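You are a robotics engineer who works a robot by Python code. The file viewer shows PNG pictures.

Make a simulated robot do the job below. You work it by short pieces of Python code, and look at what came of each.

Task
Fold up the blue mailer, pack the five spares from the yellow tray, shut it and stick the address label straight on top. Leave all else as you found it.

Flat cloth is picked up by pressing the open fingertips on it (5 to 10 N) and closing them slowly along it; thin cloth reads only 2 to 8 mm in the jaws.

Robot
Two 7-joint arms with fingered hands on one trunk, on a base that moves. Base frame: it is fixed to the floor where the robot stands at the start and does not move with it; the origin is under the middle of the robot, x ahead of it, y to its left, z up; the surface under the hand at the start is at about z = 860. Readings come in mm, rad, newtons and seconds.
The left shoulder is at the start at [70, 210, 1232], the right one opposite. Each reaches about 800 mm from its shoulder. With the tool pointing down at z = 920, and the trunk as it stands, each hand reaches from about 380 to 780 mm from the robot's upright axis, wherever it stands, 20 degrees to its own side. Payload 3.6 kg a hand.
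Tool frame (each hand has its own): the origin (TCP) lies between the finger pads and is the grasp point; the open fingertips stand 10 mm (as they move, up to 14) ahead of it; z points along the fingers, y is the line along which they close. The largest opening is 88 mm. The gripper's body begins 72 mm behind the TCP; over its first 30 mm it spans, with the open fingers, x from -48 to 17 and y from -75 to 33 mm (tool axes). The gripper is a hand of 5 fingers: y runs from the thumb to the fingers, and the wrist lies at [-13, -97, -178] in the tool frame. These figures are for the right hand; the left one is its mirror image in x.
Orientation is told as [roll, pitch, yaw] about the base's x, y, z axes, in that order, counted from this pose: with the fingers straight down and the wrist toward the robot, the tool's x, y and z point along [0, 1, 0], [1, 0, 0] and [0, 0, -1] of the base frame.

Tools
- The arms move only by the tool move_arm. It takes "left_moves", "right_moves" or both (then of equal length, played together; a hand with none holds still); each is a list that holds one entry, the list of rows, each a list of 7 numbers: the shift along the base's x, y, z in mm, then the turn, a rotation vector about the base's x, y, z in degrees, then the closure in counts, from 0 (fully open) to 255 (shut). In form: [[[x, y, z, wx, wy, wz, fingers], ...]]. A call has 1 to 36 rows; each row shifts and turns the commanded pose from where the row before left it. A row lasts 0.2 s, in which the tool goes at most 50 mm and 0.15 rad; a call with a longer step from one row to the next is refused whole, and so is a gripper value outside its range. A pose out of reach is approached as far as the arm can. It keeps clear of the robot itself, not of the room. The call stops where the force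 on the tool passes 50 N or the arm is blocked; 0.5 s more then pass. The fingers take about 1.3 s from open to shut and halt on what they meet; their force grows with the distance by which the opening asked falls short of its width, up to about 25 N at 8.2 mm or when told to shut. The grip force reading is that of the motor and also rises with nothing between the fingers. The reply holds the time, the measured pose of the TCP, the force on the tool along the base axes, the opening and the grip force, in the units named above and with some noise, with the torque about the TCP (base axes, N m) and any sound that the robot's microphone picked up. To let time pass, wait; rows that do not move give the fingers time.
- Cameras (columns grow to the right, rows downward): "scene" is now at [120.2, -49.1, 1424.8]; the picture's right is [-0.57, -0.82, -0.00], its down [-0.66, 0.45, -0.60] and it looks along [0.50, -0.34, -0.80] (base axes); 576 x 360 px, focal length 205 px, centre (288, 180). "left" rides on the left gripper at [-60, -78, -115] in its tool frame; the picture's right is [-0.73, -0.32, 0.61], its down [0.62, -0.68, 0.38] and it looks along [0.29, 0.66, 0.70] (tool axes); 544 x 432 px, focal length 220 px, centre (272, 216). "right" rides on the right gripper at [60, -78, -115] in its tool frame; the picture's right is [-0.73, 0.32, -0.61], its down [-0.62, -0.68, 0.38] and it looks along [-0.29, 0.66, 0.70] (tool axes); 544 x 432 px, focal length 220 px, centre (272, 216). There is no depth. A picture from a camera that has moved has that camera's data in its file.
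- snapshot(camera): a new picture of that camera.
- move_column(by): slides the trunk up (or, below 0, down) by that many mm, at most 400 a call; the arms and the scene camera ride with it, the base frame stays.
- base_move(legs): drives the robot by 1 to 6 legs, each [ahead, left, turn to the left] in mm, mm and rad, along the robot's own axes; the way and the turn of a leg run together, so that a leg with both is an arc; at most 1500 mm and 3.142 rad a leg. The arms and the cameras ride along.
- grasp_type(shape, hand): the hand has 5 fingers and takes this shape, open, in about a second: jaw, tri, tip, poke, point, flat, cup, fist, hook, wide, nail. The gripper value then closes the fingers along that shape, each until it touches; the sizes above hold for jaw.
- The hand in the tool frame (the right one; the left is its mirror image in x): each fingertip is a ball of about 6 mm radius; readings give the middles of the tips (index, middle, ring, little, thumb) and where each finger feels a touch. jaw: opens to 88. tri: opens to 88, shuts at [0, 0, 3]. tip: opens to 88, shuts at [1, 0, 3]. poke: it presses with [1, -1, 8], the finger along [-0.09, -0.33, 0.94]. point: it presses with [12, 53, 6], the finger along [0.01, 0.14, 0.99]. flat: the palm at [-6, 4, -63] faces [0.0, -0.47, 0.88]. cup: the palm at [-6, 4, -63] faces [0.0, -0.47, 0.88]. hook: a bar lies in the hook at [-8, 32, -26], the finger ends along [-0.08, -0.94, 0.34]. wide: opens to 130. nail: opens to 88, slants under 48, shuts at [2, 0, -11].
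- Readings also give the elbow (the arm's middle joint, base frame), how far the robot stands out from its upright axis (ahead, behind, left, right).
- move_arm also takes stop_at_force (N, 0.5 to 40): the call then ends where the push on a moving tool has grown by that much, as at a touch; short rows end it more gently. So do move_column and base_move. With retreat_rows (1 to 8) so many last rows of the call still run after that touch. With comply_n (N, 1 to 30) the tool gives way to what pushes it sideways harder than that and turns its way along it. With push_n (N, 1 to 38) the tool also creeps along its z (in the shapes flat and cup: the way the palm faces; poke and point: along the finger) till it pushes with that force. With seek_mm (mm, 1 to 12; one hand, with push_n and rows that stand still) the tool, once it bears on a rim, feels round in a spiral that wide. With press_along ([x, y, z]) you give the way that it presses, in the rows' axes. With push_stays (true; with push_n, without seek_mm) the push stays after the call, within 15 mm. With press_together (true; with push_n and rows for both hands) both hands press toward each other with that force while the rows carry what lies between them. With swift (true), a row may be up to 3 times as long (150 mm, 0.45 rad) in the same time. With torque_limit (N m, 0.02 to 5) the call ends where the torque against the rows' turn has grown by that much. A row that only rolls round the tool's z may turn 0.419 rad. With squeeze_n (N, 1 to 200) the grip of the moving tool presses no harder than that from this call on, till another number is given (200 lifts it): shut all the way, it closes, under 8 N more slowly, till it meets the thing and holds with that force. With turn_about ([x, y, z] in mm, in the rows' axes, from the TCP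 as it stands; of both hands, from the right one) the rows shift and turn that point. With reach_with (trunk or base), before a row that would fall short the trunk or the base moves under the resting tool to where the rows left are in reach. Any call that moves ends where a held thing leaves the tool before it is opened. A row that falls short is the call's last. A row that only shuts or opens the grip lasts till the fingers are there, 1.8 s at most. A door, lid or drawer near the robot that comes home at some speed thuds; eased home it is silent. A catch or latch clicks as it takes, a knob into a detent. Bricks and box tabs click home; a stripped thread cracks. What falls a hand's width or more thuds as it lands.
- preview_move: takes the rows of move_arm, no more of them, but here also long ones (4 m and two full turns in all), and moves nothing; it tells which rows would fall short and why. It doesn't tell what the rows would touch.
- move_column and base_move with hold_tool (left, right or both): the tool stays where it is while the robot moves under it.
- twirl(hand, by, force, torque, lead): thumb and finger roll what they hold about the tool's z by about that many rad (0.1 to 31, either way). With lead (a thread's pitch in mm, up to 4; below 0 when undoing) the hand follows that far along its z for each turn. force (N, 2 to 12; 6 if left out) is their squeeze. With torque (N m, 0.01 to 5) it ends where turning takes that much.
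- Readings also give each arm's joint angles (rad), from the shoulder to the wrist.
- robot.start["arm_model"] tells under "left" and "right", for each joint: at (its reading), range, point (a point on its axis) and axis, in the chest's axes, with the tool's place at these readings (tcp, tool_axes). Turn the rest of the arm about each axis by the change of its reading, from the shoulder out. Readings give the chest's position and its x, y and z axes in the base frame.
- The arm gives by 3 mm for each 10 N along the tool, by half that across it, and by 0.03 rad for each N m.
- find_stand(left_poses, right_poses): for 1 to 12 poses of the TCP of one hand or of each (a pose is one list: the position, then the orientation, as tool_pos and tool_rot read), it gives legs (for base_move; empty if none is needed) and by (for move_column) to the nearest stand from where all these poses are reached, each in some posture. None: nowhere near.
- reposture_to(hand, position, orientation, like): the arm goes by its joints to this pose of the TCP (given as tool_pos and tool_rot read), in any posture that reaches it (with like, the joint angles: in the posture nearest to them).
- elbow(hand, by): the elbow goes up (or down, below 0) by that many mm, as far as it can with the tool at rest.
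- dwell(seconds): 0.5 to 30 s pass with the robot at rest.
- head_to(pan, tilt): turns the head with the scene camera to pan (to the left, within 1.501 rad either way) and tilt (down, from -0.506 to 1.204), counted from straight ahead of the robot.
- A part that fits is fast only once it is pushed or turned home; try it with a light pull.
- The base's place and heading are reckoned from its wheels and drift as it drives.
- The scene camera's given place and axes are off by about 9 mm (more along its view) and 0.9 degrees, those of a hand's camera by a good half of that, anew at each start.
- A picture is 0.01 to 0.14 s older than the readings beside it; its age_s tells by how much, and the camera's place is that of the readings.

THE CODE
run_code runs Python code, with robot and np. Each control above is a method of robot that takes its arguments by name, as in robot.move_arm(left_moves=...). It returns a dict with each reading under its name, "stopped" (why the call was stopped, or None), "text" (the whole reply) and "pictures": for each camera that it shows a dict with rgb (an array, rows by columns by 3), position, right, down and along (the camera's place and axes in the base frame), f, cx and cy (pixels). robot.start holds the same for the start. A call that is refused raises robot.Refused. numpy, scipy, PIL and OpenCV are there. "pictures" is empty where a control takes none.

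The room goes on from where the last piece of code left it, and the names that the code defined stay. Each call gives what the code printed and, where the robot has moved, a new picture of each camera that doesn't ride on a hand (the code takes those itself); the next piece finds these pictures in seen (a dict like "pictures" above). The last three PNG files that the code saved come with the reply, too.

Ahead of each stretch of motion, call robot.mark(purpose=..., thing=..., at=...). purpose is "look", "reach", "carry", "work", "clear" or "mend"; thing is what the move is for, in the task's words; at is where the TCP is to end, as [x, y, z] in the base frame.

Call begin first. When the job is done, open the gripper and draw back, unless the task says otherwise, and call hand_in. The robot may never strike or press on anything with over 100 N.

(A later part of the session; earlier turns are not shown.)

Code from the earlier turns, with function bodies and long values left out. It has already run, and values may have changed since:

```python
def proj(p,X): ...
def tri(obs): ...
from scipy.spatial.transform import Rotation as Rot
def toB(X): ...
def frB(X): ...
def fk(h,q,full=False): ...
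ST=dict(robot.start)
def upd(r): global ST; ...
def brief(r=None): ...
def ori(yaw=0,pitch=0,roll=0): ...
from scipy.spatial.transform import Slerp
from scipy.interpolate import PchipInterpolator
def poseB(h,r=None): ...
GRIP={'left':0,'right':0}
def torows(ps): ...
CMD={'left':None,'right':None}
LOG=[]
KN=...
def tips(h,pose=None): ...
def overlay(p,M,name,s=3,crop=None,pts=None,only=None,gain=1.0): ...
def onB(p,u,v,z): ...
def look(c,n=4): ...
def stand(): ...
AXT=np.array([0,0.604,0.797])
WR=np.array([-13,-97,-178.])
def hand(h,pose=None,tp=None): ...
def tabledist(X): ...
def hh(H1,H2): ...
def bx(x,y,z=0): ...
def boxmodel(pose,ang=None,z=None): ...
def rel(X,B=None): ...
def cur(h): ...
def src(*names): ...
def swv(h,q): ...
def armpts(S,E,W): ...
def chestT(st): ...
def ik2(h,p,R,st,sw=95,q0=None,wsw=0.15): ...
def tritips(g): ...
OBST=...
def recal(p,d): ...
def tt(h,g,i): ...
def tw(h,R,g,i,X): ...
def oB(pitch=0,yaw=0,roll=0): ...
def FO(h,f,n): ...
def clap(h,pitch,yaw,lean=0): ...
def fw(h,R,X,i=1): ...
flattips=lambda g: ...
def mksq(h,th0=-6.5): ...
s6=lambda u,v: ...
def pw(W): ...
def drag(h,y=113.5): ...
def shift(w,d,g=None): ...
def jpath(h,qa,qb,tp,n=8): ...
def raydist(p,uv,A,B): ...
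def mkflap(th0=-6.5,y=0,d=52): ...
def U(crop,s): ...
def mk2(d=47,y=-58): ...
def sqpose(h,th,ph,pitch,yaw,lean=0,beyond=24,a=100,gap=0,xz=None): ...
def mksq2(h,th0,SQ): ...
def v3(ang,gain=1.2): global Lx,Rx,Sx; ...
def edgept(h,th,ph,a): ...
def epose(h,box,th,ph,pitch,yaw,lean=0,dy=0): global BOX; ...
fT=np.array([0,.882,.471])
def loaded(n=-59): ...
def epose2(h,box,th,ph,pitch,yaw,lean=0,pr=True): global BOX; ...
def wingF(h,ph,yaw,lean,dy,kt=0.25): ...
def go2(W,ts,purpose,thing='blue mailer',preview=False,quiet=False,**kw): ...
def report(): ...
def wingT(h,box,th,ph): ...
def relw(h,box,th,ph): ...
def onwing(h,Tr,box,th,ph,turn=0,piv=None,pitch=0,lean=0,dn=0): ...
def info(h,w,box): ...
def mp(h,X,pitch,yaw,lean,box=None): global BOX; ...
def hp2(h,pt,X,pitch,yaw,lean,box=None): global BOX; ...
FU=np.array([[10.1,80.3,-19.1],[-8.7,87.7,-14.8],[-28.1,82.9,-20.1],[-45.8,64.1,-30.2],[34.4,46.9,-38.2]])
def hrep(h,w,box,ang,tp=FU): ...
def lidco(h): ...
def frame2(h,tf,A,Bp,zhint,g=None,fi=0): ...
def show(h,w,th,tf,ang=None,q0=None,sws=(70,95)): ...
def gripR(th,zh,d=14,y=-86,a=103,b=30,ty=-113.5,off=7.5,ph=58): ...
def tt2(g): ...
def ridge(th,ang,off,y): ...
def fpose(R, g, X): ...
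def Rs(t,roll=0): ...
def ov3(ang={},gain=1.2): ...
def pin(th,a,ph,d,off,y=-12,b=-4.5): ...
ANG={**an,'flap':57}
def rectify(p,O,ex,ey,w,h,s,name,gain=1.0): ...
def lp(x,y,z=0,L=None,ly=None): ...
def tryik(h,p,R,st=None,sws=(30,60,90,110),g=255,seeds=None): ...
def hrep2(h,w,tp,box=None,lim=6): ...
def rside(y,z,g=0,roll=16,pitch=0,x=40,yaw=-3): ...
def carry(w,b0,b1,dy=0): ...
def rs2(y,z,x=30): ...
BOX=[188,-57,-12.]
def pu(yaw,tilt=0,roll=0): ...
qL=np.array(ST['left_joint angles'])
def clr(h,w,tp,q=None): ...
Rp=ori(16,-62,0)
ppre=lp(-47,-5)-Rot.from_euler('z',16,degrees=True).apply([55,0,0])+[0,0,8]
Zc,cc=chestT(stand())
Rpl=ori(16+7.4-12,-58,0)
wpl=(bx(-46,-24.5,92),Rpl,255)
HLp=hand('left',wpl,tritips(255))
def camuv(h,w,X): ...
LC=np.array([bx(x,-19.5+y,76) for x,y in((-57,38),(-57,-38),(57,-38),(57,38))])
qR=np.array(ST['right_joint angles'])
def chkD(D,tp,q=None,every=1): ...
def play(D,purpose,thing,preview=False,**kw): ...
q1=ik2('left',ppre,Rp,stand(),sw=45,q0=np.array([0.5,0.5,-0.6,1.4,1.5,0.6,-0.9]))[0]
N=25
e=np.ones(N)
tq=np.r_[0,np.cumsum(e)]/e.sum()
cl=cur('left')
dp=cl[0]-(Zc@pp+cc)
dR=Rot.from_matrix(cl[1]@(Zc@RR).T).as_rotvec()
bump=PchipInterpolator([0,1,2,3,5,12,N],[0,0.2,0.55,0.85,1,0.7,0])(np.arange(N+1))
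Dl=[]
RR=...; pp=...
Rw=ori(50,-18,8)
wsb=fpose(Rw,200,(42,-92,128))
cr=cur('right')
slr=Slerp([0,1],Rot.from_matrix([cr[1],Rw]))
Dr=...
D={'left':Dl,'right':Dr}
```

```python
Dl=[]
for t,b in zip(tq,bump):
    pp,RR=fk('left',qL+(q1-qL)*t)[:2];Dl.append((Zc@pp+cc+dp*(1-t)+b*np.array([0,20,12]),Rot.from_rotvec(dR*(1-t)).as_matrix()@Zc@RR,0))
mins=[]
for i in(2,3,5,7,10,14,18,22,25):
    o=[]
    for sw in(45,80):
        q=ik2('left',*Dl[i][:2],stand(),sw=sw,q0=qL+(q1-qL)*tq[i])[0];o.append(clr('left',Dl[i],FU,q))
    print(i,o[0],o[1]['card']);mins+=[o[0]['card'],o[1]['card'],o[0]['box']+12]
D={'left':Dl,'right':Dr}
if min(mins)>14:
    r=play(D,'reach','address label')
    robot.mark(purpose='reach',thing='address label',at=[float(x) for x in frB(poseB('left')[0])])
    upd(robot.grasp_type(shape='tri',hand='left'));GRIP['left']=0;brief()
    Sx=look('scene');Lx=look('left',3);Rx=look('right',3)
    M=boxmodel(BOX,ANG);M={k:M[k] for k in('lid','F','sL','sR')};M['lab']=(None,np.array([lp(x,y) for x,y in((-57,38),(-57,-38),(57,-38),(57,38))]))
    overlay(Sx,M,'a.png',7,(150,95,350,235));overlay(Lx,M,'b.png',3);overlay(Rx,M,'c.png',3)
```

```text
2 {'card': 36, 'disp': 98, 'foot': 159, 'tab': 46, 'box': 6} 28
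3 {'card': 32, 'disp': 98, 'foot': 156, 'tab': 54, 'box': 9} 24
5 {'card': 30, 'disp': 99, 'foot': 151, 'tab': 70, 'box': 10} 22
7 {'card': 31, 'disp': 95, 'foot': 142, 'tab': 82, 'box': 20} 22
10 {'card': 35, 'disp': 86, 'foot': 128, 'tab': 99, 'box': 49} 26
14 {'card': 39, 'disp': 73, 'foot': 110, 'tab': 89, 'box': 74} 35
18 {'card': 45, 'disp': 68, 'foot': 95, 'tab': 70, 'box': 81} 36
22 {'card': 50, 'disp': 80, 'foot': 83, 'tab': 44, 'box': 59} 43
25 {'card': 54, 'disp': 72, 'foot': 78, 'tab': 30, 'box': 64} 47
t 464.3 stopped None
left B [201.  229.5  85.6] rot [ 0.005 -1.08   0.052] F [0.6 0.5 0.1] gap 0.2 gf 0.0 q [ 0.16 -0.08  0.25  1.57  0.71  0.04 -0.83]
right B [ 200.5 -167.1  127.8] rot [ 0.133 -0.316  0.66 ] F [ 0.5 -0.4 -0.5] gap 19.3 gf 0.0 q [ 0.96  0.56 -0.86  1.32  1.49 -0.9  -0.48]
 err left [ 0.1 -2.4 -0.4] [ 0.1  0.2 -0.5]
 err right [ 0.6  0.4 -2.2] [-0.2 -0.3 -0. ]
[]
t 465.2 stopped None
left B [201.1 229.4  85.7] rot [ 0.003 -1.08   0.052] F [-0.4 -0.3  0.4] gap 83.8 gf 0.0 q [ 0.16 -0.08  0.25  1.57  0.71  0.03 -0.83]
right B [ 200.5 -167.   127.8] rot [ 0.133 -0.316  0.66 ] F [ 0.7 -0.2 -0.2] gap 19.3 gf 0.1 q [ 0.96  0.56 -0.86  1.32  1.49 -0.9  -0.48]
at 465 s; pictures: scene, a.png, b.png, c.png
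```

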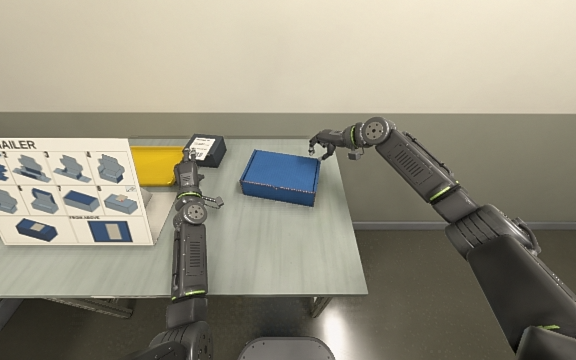

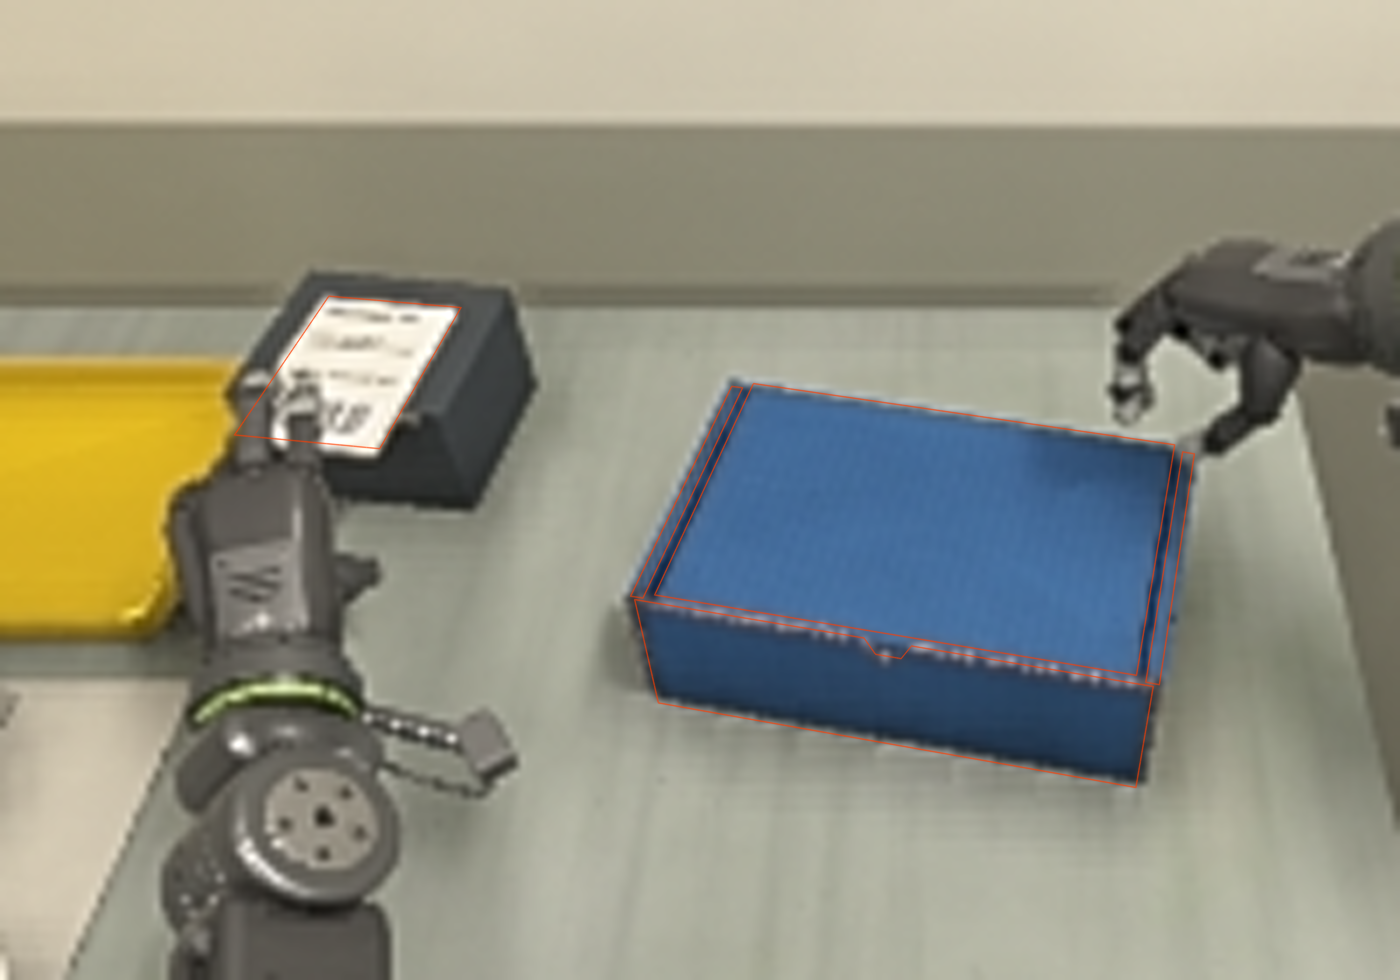

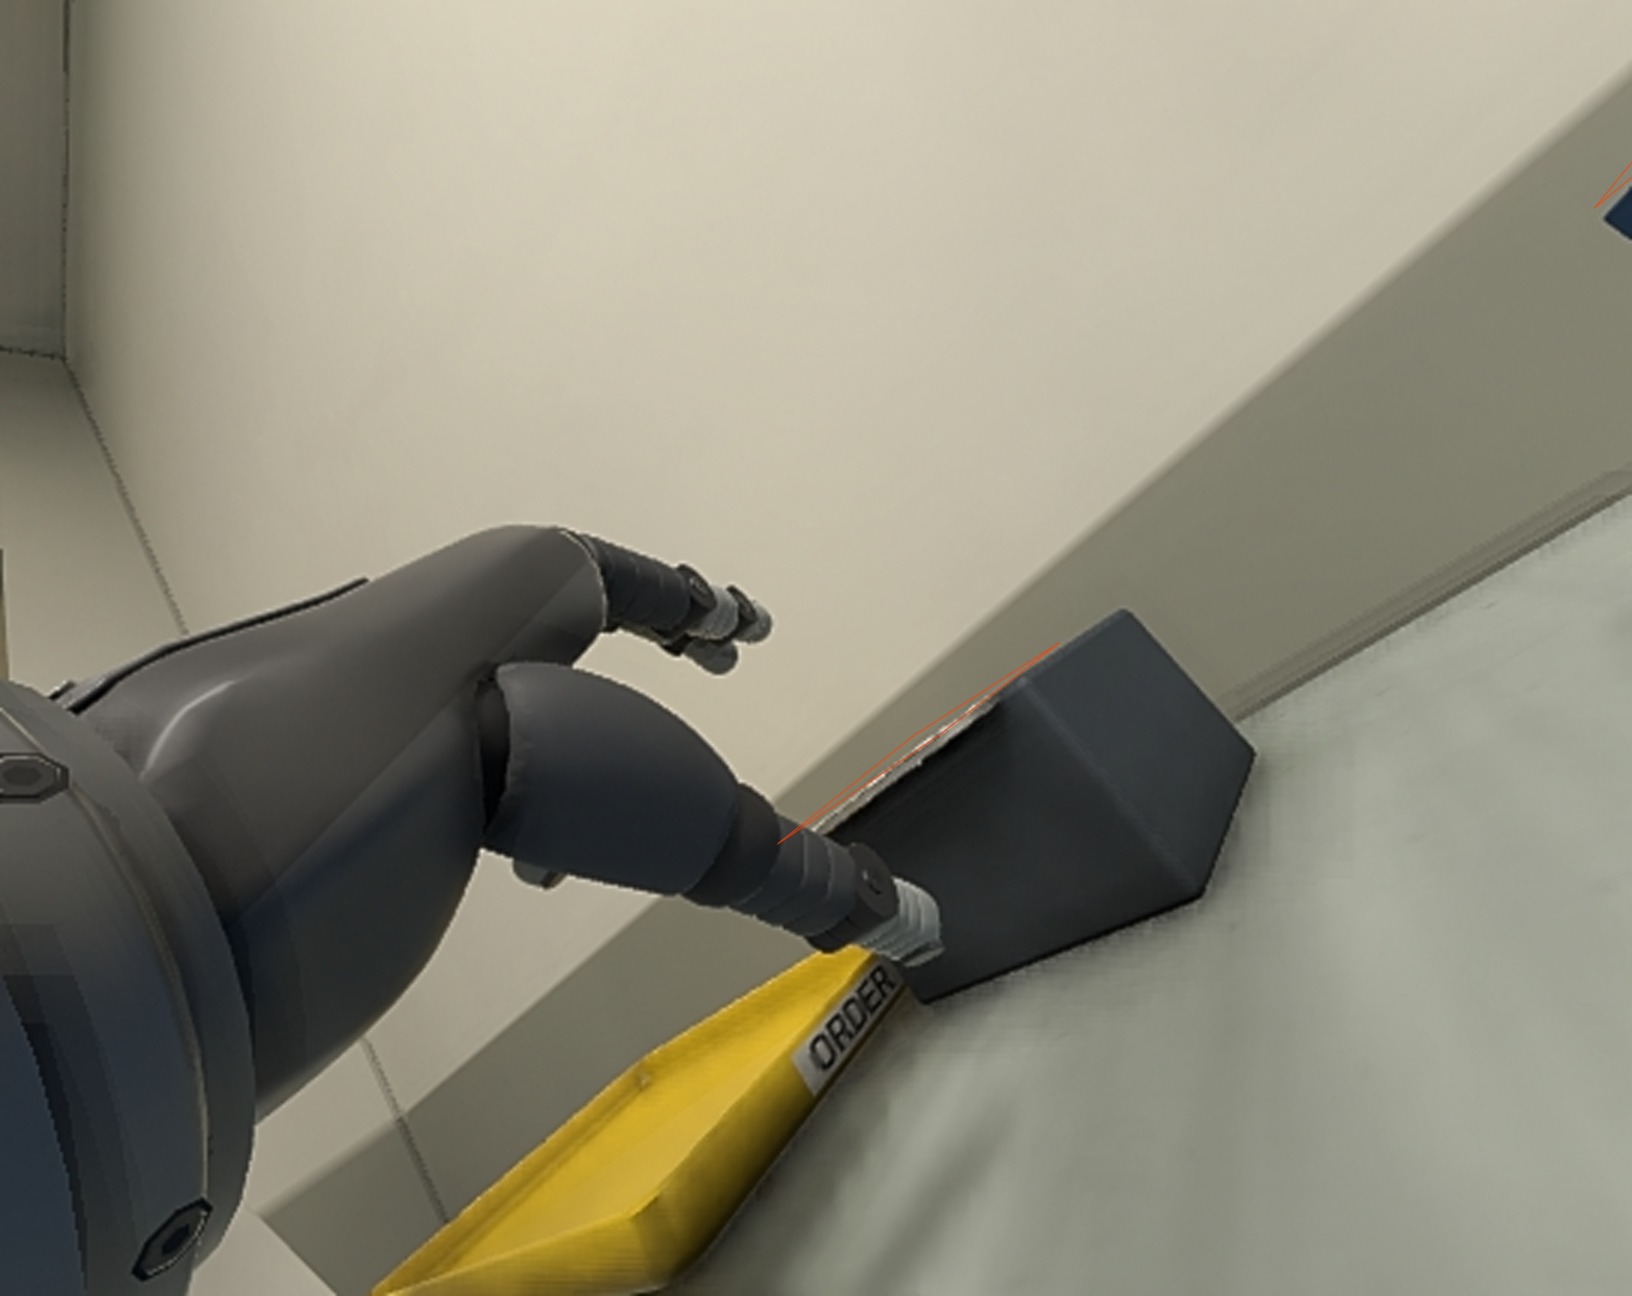

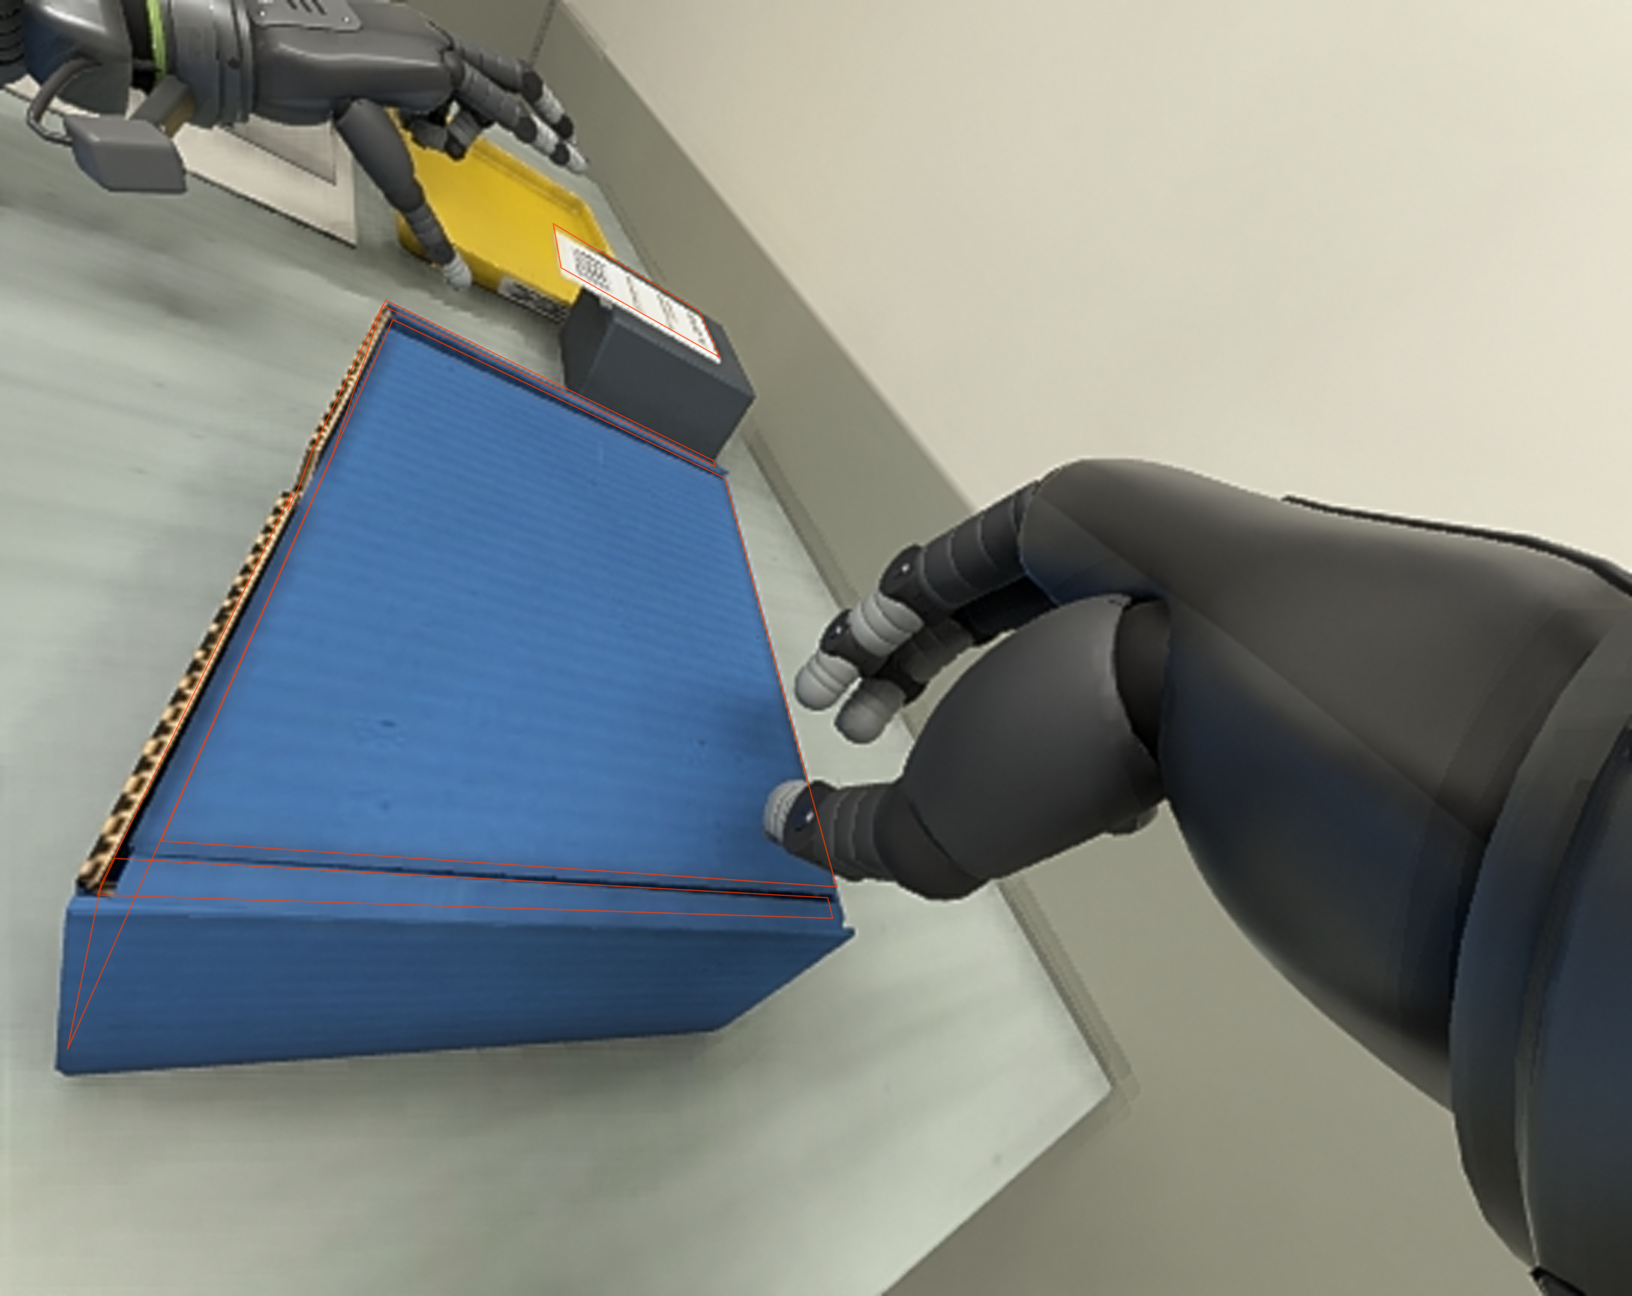

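```python
overlay(Sx,None,'a.png',16,(175,128,235,172));overlay(Lx,None,'b.png',9,(250,190,400,310),gain=1.5);overlay(Rx,None,'c.png',12,(165,55,265,145))
qL=np.array(ST['left_joint angles']);print(toB(ST['left_elbow']),swv('left',qL)[0],clr('left',cur('left'),tritips(0),qL),ST['left_fingertips'])
print(toB(Lx['position']),toB(Rx['position']))
```

```text
[-282.34754491  122.36009923   72.8       ] -8.878642463131111 {'card': 57, 'disp': 44, 'foot': 82, 'tab': 30, 'box': 64} [[-7.1, 51.4, 1.4], [6.4, 51.5, 2.8], [21.4, -5.1, -42.1], [33.8, -7.6, -45.7], [-8.9, -43.6, 3.4]]
[ 79.17295893 123.39983847  68.69038996] [  94.33803593 -226.49537884  218.36623805]
at 465 s; pictures: a.png, b.png, c.png
```

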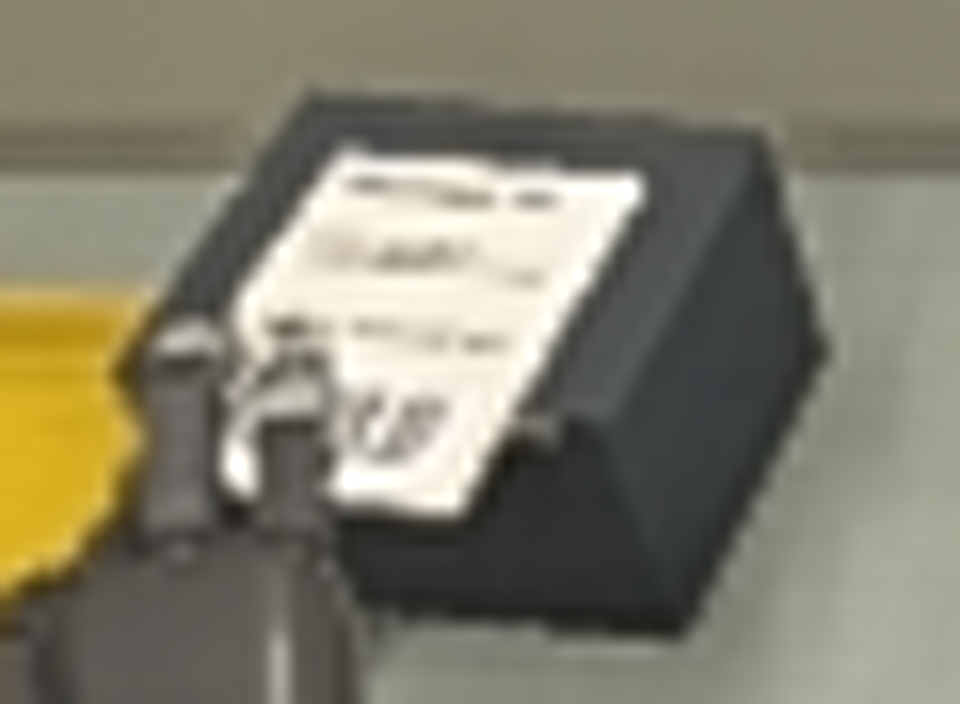

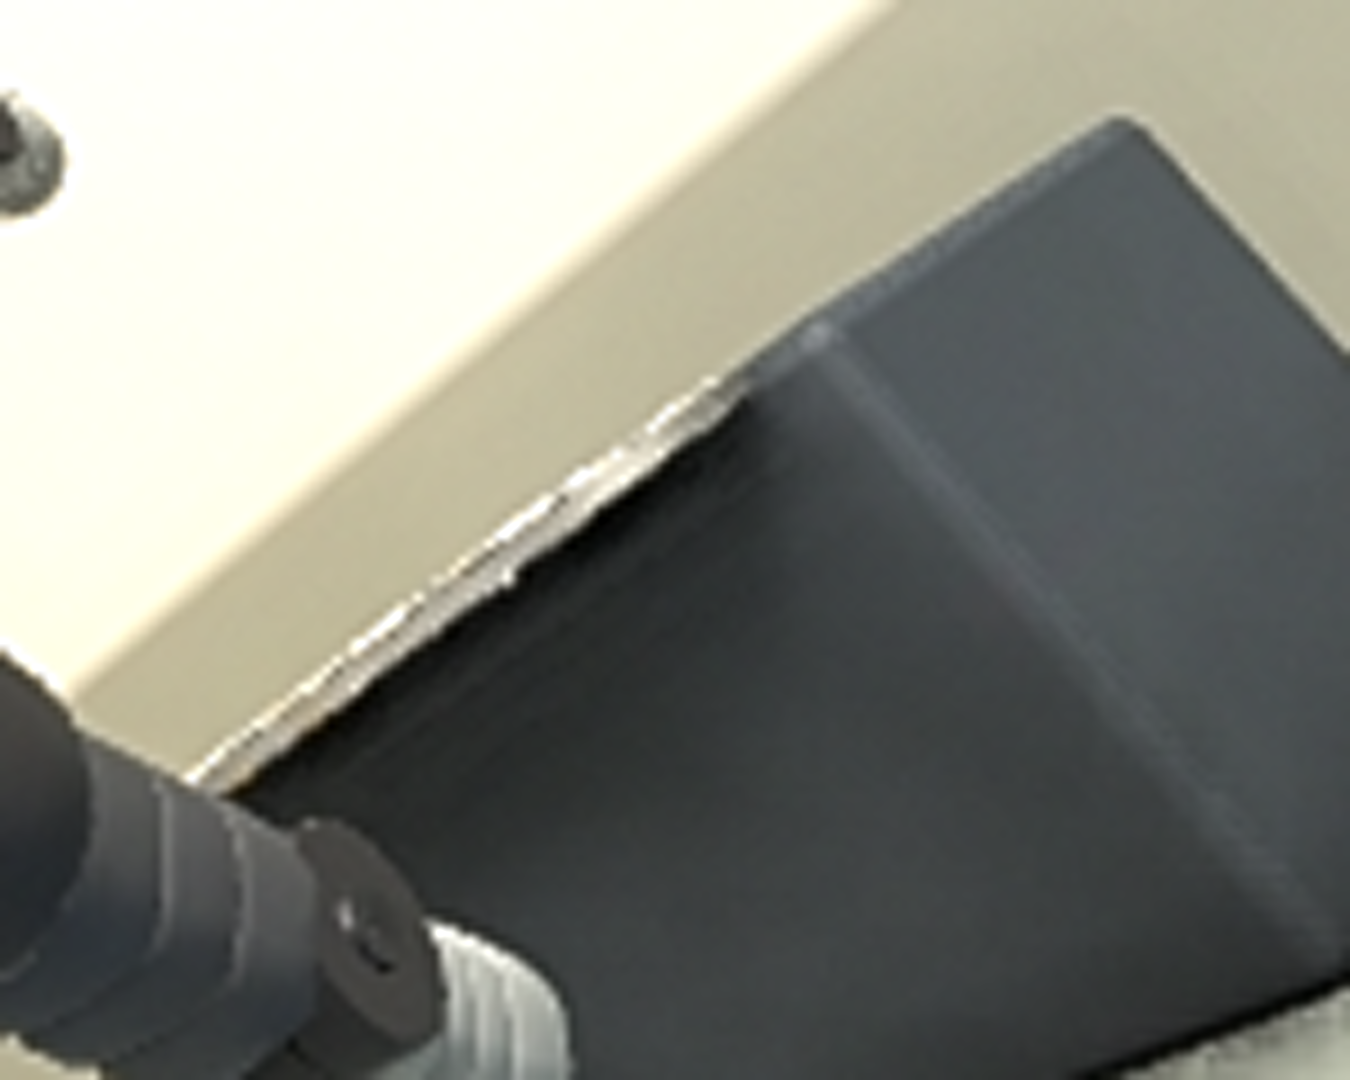

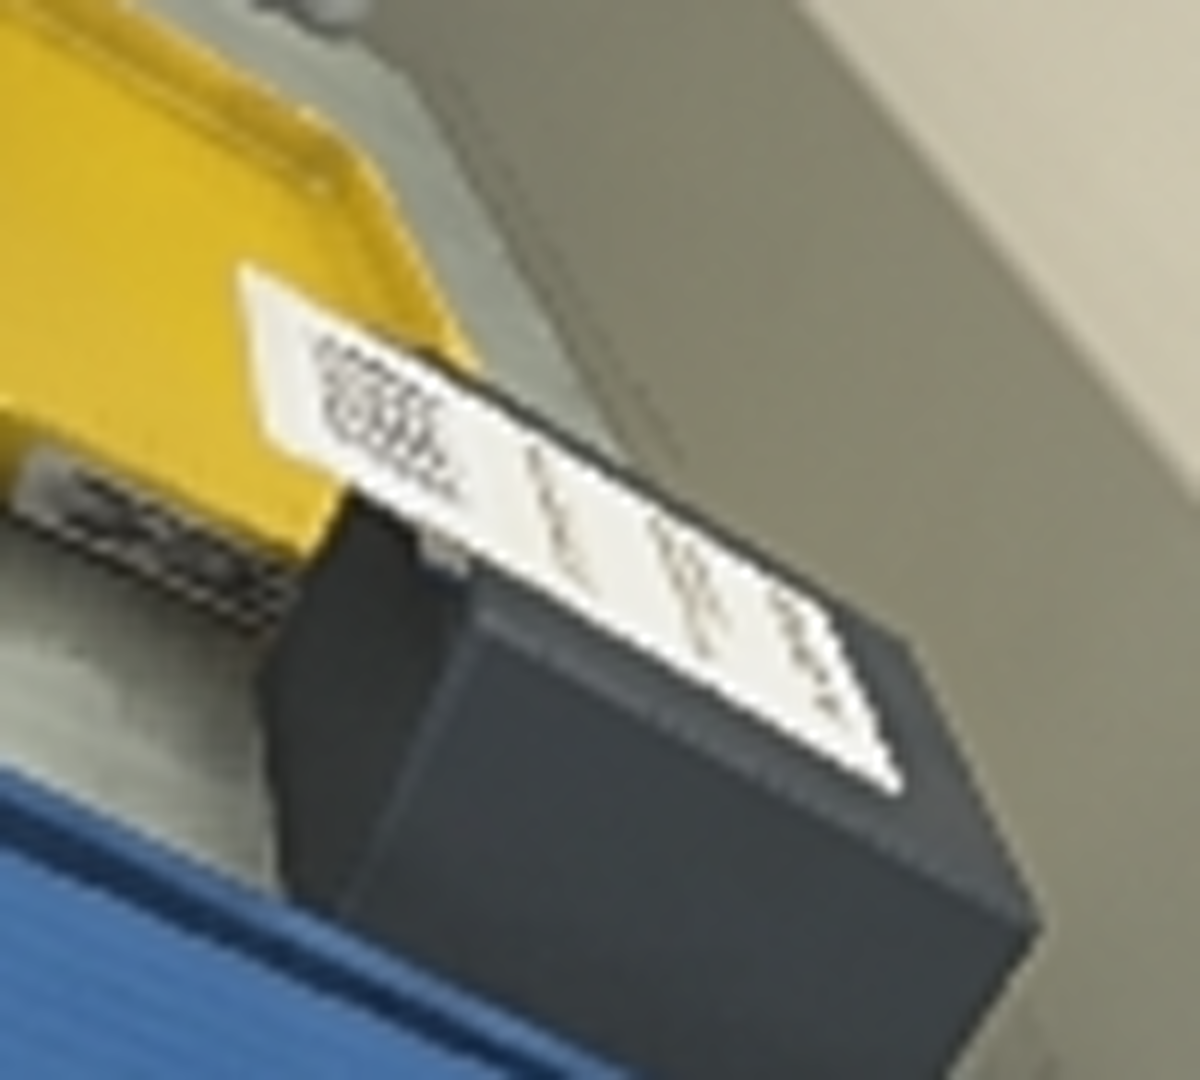

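```python
uS=U((175,128,0,0),16);uL=U((250,190,0,0),9);uR=U((165,55,0,0),12)
def tr(n,obs):
    X,e=tri(obs);print(n,toB(X).round(1),np.round(e,1));return toB(X)
FRc=tr('FR',[(Sx,uS(462,520)),(Lx,uL(715,378)),(Rx,uR(270,440))])
tr('FR L+R',[(Lx,uL(715,378)),(Rx,uR(270,440))])
tr('BR',[(Sx,uS(645,178)),(Rx,uR(903,797))]);tr('BL',[(Sx,uS(335,150)),(Rx,uR(820,605))])
tr('disp front right top',[(Sx,uS(597,420)),(Lx,uL(820,335)),(Rx,uR(482,620))]);tr('disp back right top',[(Sx,uS(765,132)),(Lx,uL(1125,115)),(Rx,uR(1040,925))])
tr('bar end',[(Sx,uS(548,432)),(Lx,uL(745,390)),(Rx,uR(450,565))])
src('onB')
```

```text
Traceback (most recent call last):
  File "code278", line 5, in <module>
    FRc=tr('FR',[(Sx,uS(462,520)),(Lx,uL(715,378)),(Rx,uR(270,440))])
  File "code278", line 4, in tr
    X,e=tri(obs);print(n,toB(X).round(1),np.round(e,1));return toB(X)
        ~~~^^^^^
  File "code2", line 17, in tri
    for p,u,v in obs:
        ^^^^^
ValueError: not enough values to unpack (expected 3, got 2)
at 465 s; pictures: none, as the robot has not moved
```

```python
def tr(n,obs):
    X,e=tri([(p,uv[0],uv[1]) for p,uv in obs]);print(n,toB(X).round(1),np.round(e,1));return toB(X)
FRc=tr('FR',[(Sx,uS(462,520)),(Lx,uL(715,378)),(Rx,uR(270,440))])
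tr('FR L+R',[(Lx,uL(715,378)),(Rx,uR(270,440))])
tr('BR',[(Sx,uS(645,178)),(Rx,uR(903,797))]);tr('BL',[(Sx,uS(335,150)),(Rx,uR(820,605))])
tr('disp front right top',[(Sx,uS(597,420)),(Lx,uL(820,335)),(Rx,uR(482,620))]);tr('disp back right top',[(Sx,uS(765,132)),(Lx,uL(1125,115)),(Rx,uR(1040,925))])
tr('bar end',[(Sx,uS(548,432)),(Lx,uL(745,390)),(Rx,uR(450,565))])
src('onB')
for n,uv in(('FR',(462,520)),('BR',(645,178)),('BL',(335,150))):print(n,onB(Sx,*uS(*uv),76).round(1))
```

```text
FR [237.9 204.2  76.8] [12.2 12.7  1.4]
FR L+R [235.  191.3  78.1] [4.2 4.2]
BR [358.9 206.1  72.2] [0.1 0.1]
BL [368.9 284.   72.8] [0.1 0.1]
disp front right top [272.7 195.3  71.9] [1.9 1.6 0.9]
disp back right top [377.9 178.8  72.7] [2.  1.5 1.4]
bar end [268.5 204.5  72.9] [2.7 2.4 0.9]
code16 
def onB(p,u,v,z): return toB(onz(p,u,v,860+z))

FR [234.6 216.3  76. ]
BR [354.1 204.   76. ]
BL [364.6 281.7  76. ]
at 465 s; pictures: none, as the robot has not moved
```

```python
FRc=tr('FR',[(Sx,uS(462,520)),(Lx,uL(515,578)),(Rx,uR(270,440))])
tr('FR L+R',[(Lx,uL(515,578)),(Rx,uR(270,440))]);tr('FR S+R',[(Sx,uS(462,520)),(Rx,uR(270,440))]);tr('FR S+L',[(Sx,uS(462,520)),(Lx,uL(515,578))])
# the right camera's ray to the front left corner, met with y of that corner
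d=np.array(Rx['along'])+((uR(240,258)[0]-Rx['cx'])*np.array(Rx['right'])+(uR(240,258)[1]-Rx['cy'])*np.array(Rx['down']))/Rx['f'];o=toB(Rx['position']);d=toB(np.array(Rx['position'])+d)-o
print(o+d*(FRc[1]+75.4-o[1])/d[1])
# where the cameras see the left fingertips, for the hand-to-camera offset
for p,n,u_ in((Rx,'R',3),(Lx,'L',3)):print(n,[(proj(p,frB(t))*u_).round().tolist() for t in tips('left')[[0,1,4]]])
overlay(Rx,None,'a.png',10,(110,15,230,115),pts=tips('left')[[0,1,4]]);overlay(Lx,None,'b.png',7,(210,180,360,340),gain=1.3,pts=tips('left')[[0,1,4]])
```

```text
FR [242.2 220.2  71.2] [1.8 0.4 2.1]
FR L+R [244.3 222.2  71.6] [0.7 0.7]
FR S+R [241.8 219.5  71.8] [1.9 1.9]
FR S+L [240.  219.3  70.9] [0. 0.]
[253.06028351 295.64661992  73.87874969]
R [[572.0, 160.0], [563.0, 149.0], [449.0, 273.0]]
L [[755.0, 624.0], [726.0, 654.0], [897.0, 939.0]]
at 465 s; pictures: a.png, b.png
```

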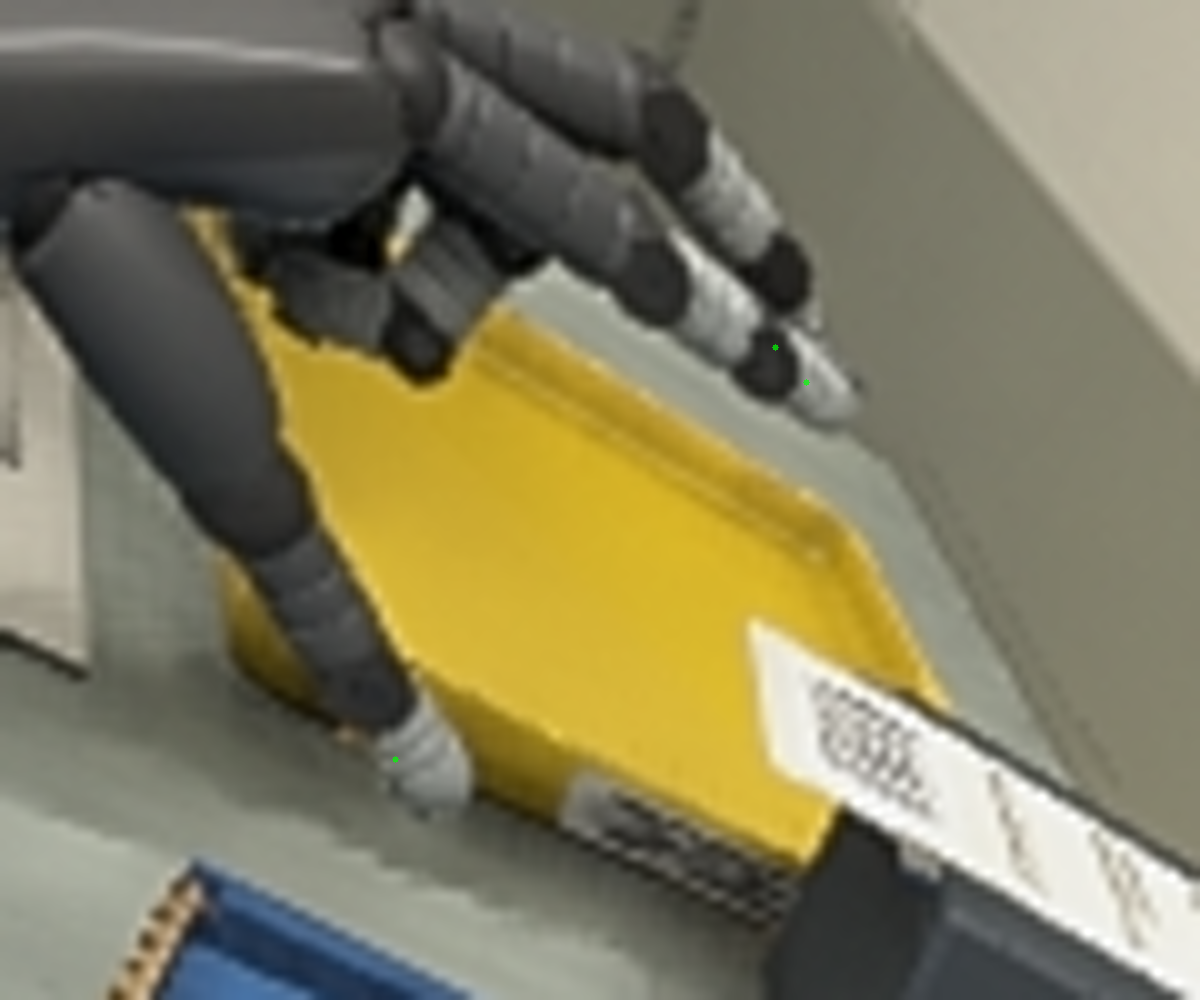

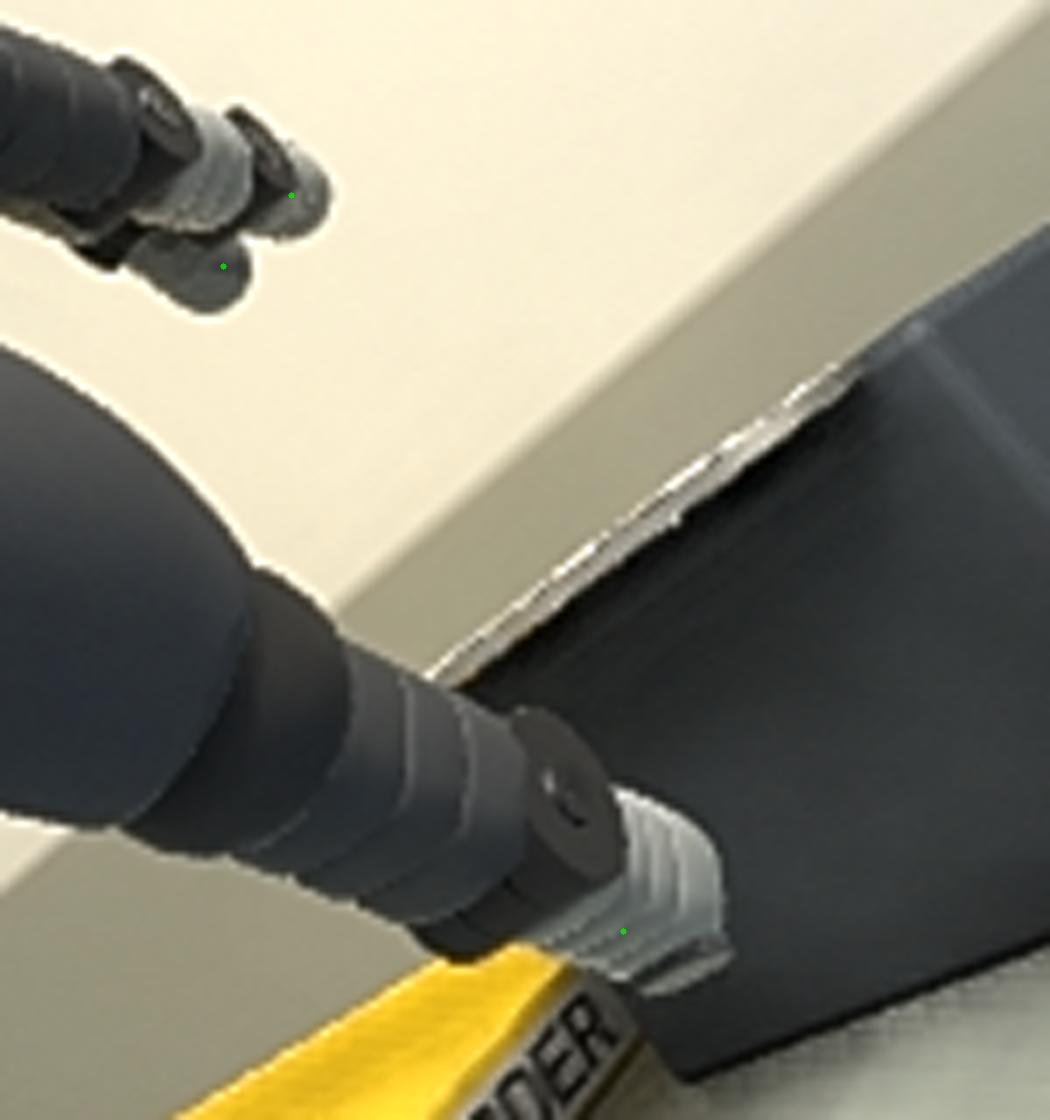

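```python
LY=-7.2;LAB=np.array([245,257.3,73.])+Rot.from_euler('z',LY,degrees=True).apply([57,0,0])
ppk=lp(-46,-3);ppk[2]=74.4;print(ppk)
c=cur('left');W=[(c[0]*0.55+ppk*0.45+[0,2,-5],Rp,130),(ppk,Rp,190)]
q=ik2('left',ppk,Rp,stand(),sw=-9,q0=qL)[0];print(q.round(2),clr('left',W[-1],tritips(190),q))
go2({'left':W},[4,8],'reach',preview=True)
r=go2({'left':W},[4,8],'reach',thing='address label',stop_at_force=6)
print(ST['left_fingertips'],tips('left')[[0,1,4]].round(1),toB(ST['left_elbow']))
Sx=look('scene');Lx=look('left',3);Rx=look('right',3)
overlay(Sx,None,'a.png',16,(175,128,235,172));overlay(Lx,None,'b.png',6,(190,150,410,330),gain=1.3);overlay(Rx,None,'c.png',10,(135,35,255,135))
```

```text
[255.53726201 252.94499033  74.4       ]
[ 0.36 -0.03  0.29  1.25  0.05  0.14 -0.18] {'card': 48, 'disp': 3, 'foot': 60, 'tab': 18, 'box': 53}
every row is in reach
t 468.1 stopped None
left B [255.4 253.2  74.8] rot [ 0.003 -1.079  0.062] F [0.4 0.3 0.3] gap 22.2 gf 0.1 q [ 0.33  0.08  0.14  1.26  0.83  0.18 -0.82]
right B [ 200.6 -166.8  127.8] rot [ 0.133 -0.316  0.66 ] F [ 0.4 -0.3  0.6] gap 19.3 gf 0.1 q [ 0.96  0.56 -0.86  1.32  1.49 -0.9  -0.47]
 err left [-0.1  0.3  0.4] [0.  0.2 0. ]
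[]
[[-7.1, 17.0, 2.9], [6.7, 17.0, 2.5], [21.1, -5.2, -46.9], [30.2, -6.4, -52.0], [0.4, -17.2, 1.6]] [[267.6 249.3  88.4]
 [263.4 262.5  88.6]
 [248.9 251.8  58.9]] [-233.32156359  168.36002484   92.3       ]
at 468 s; pictures: scene, a.png, b.png, c.png
```

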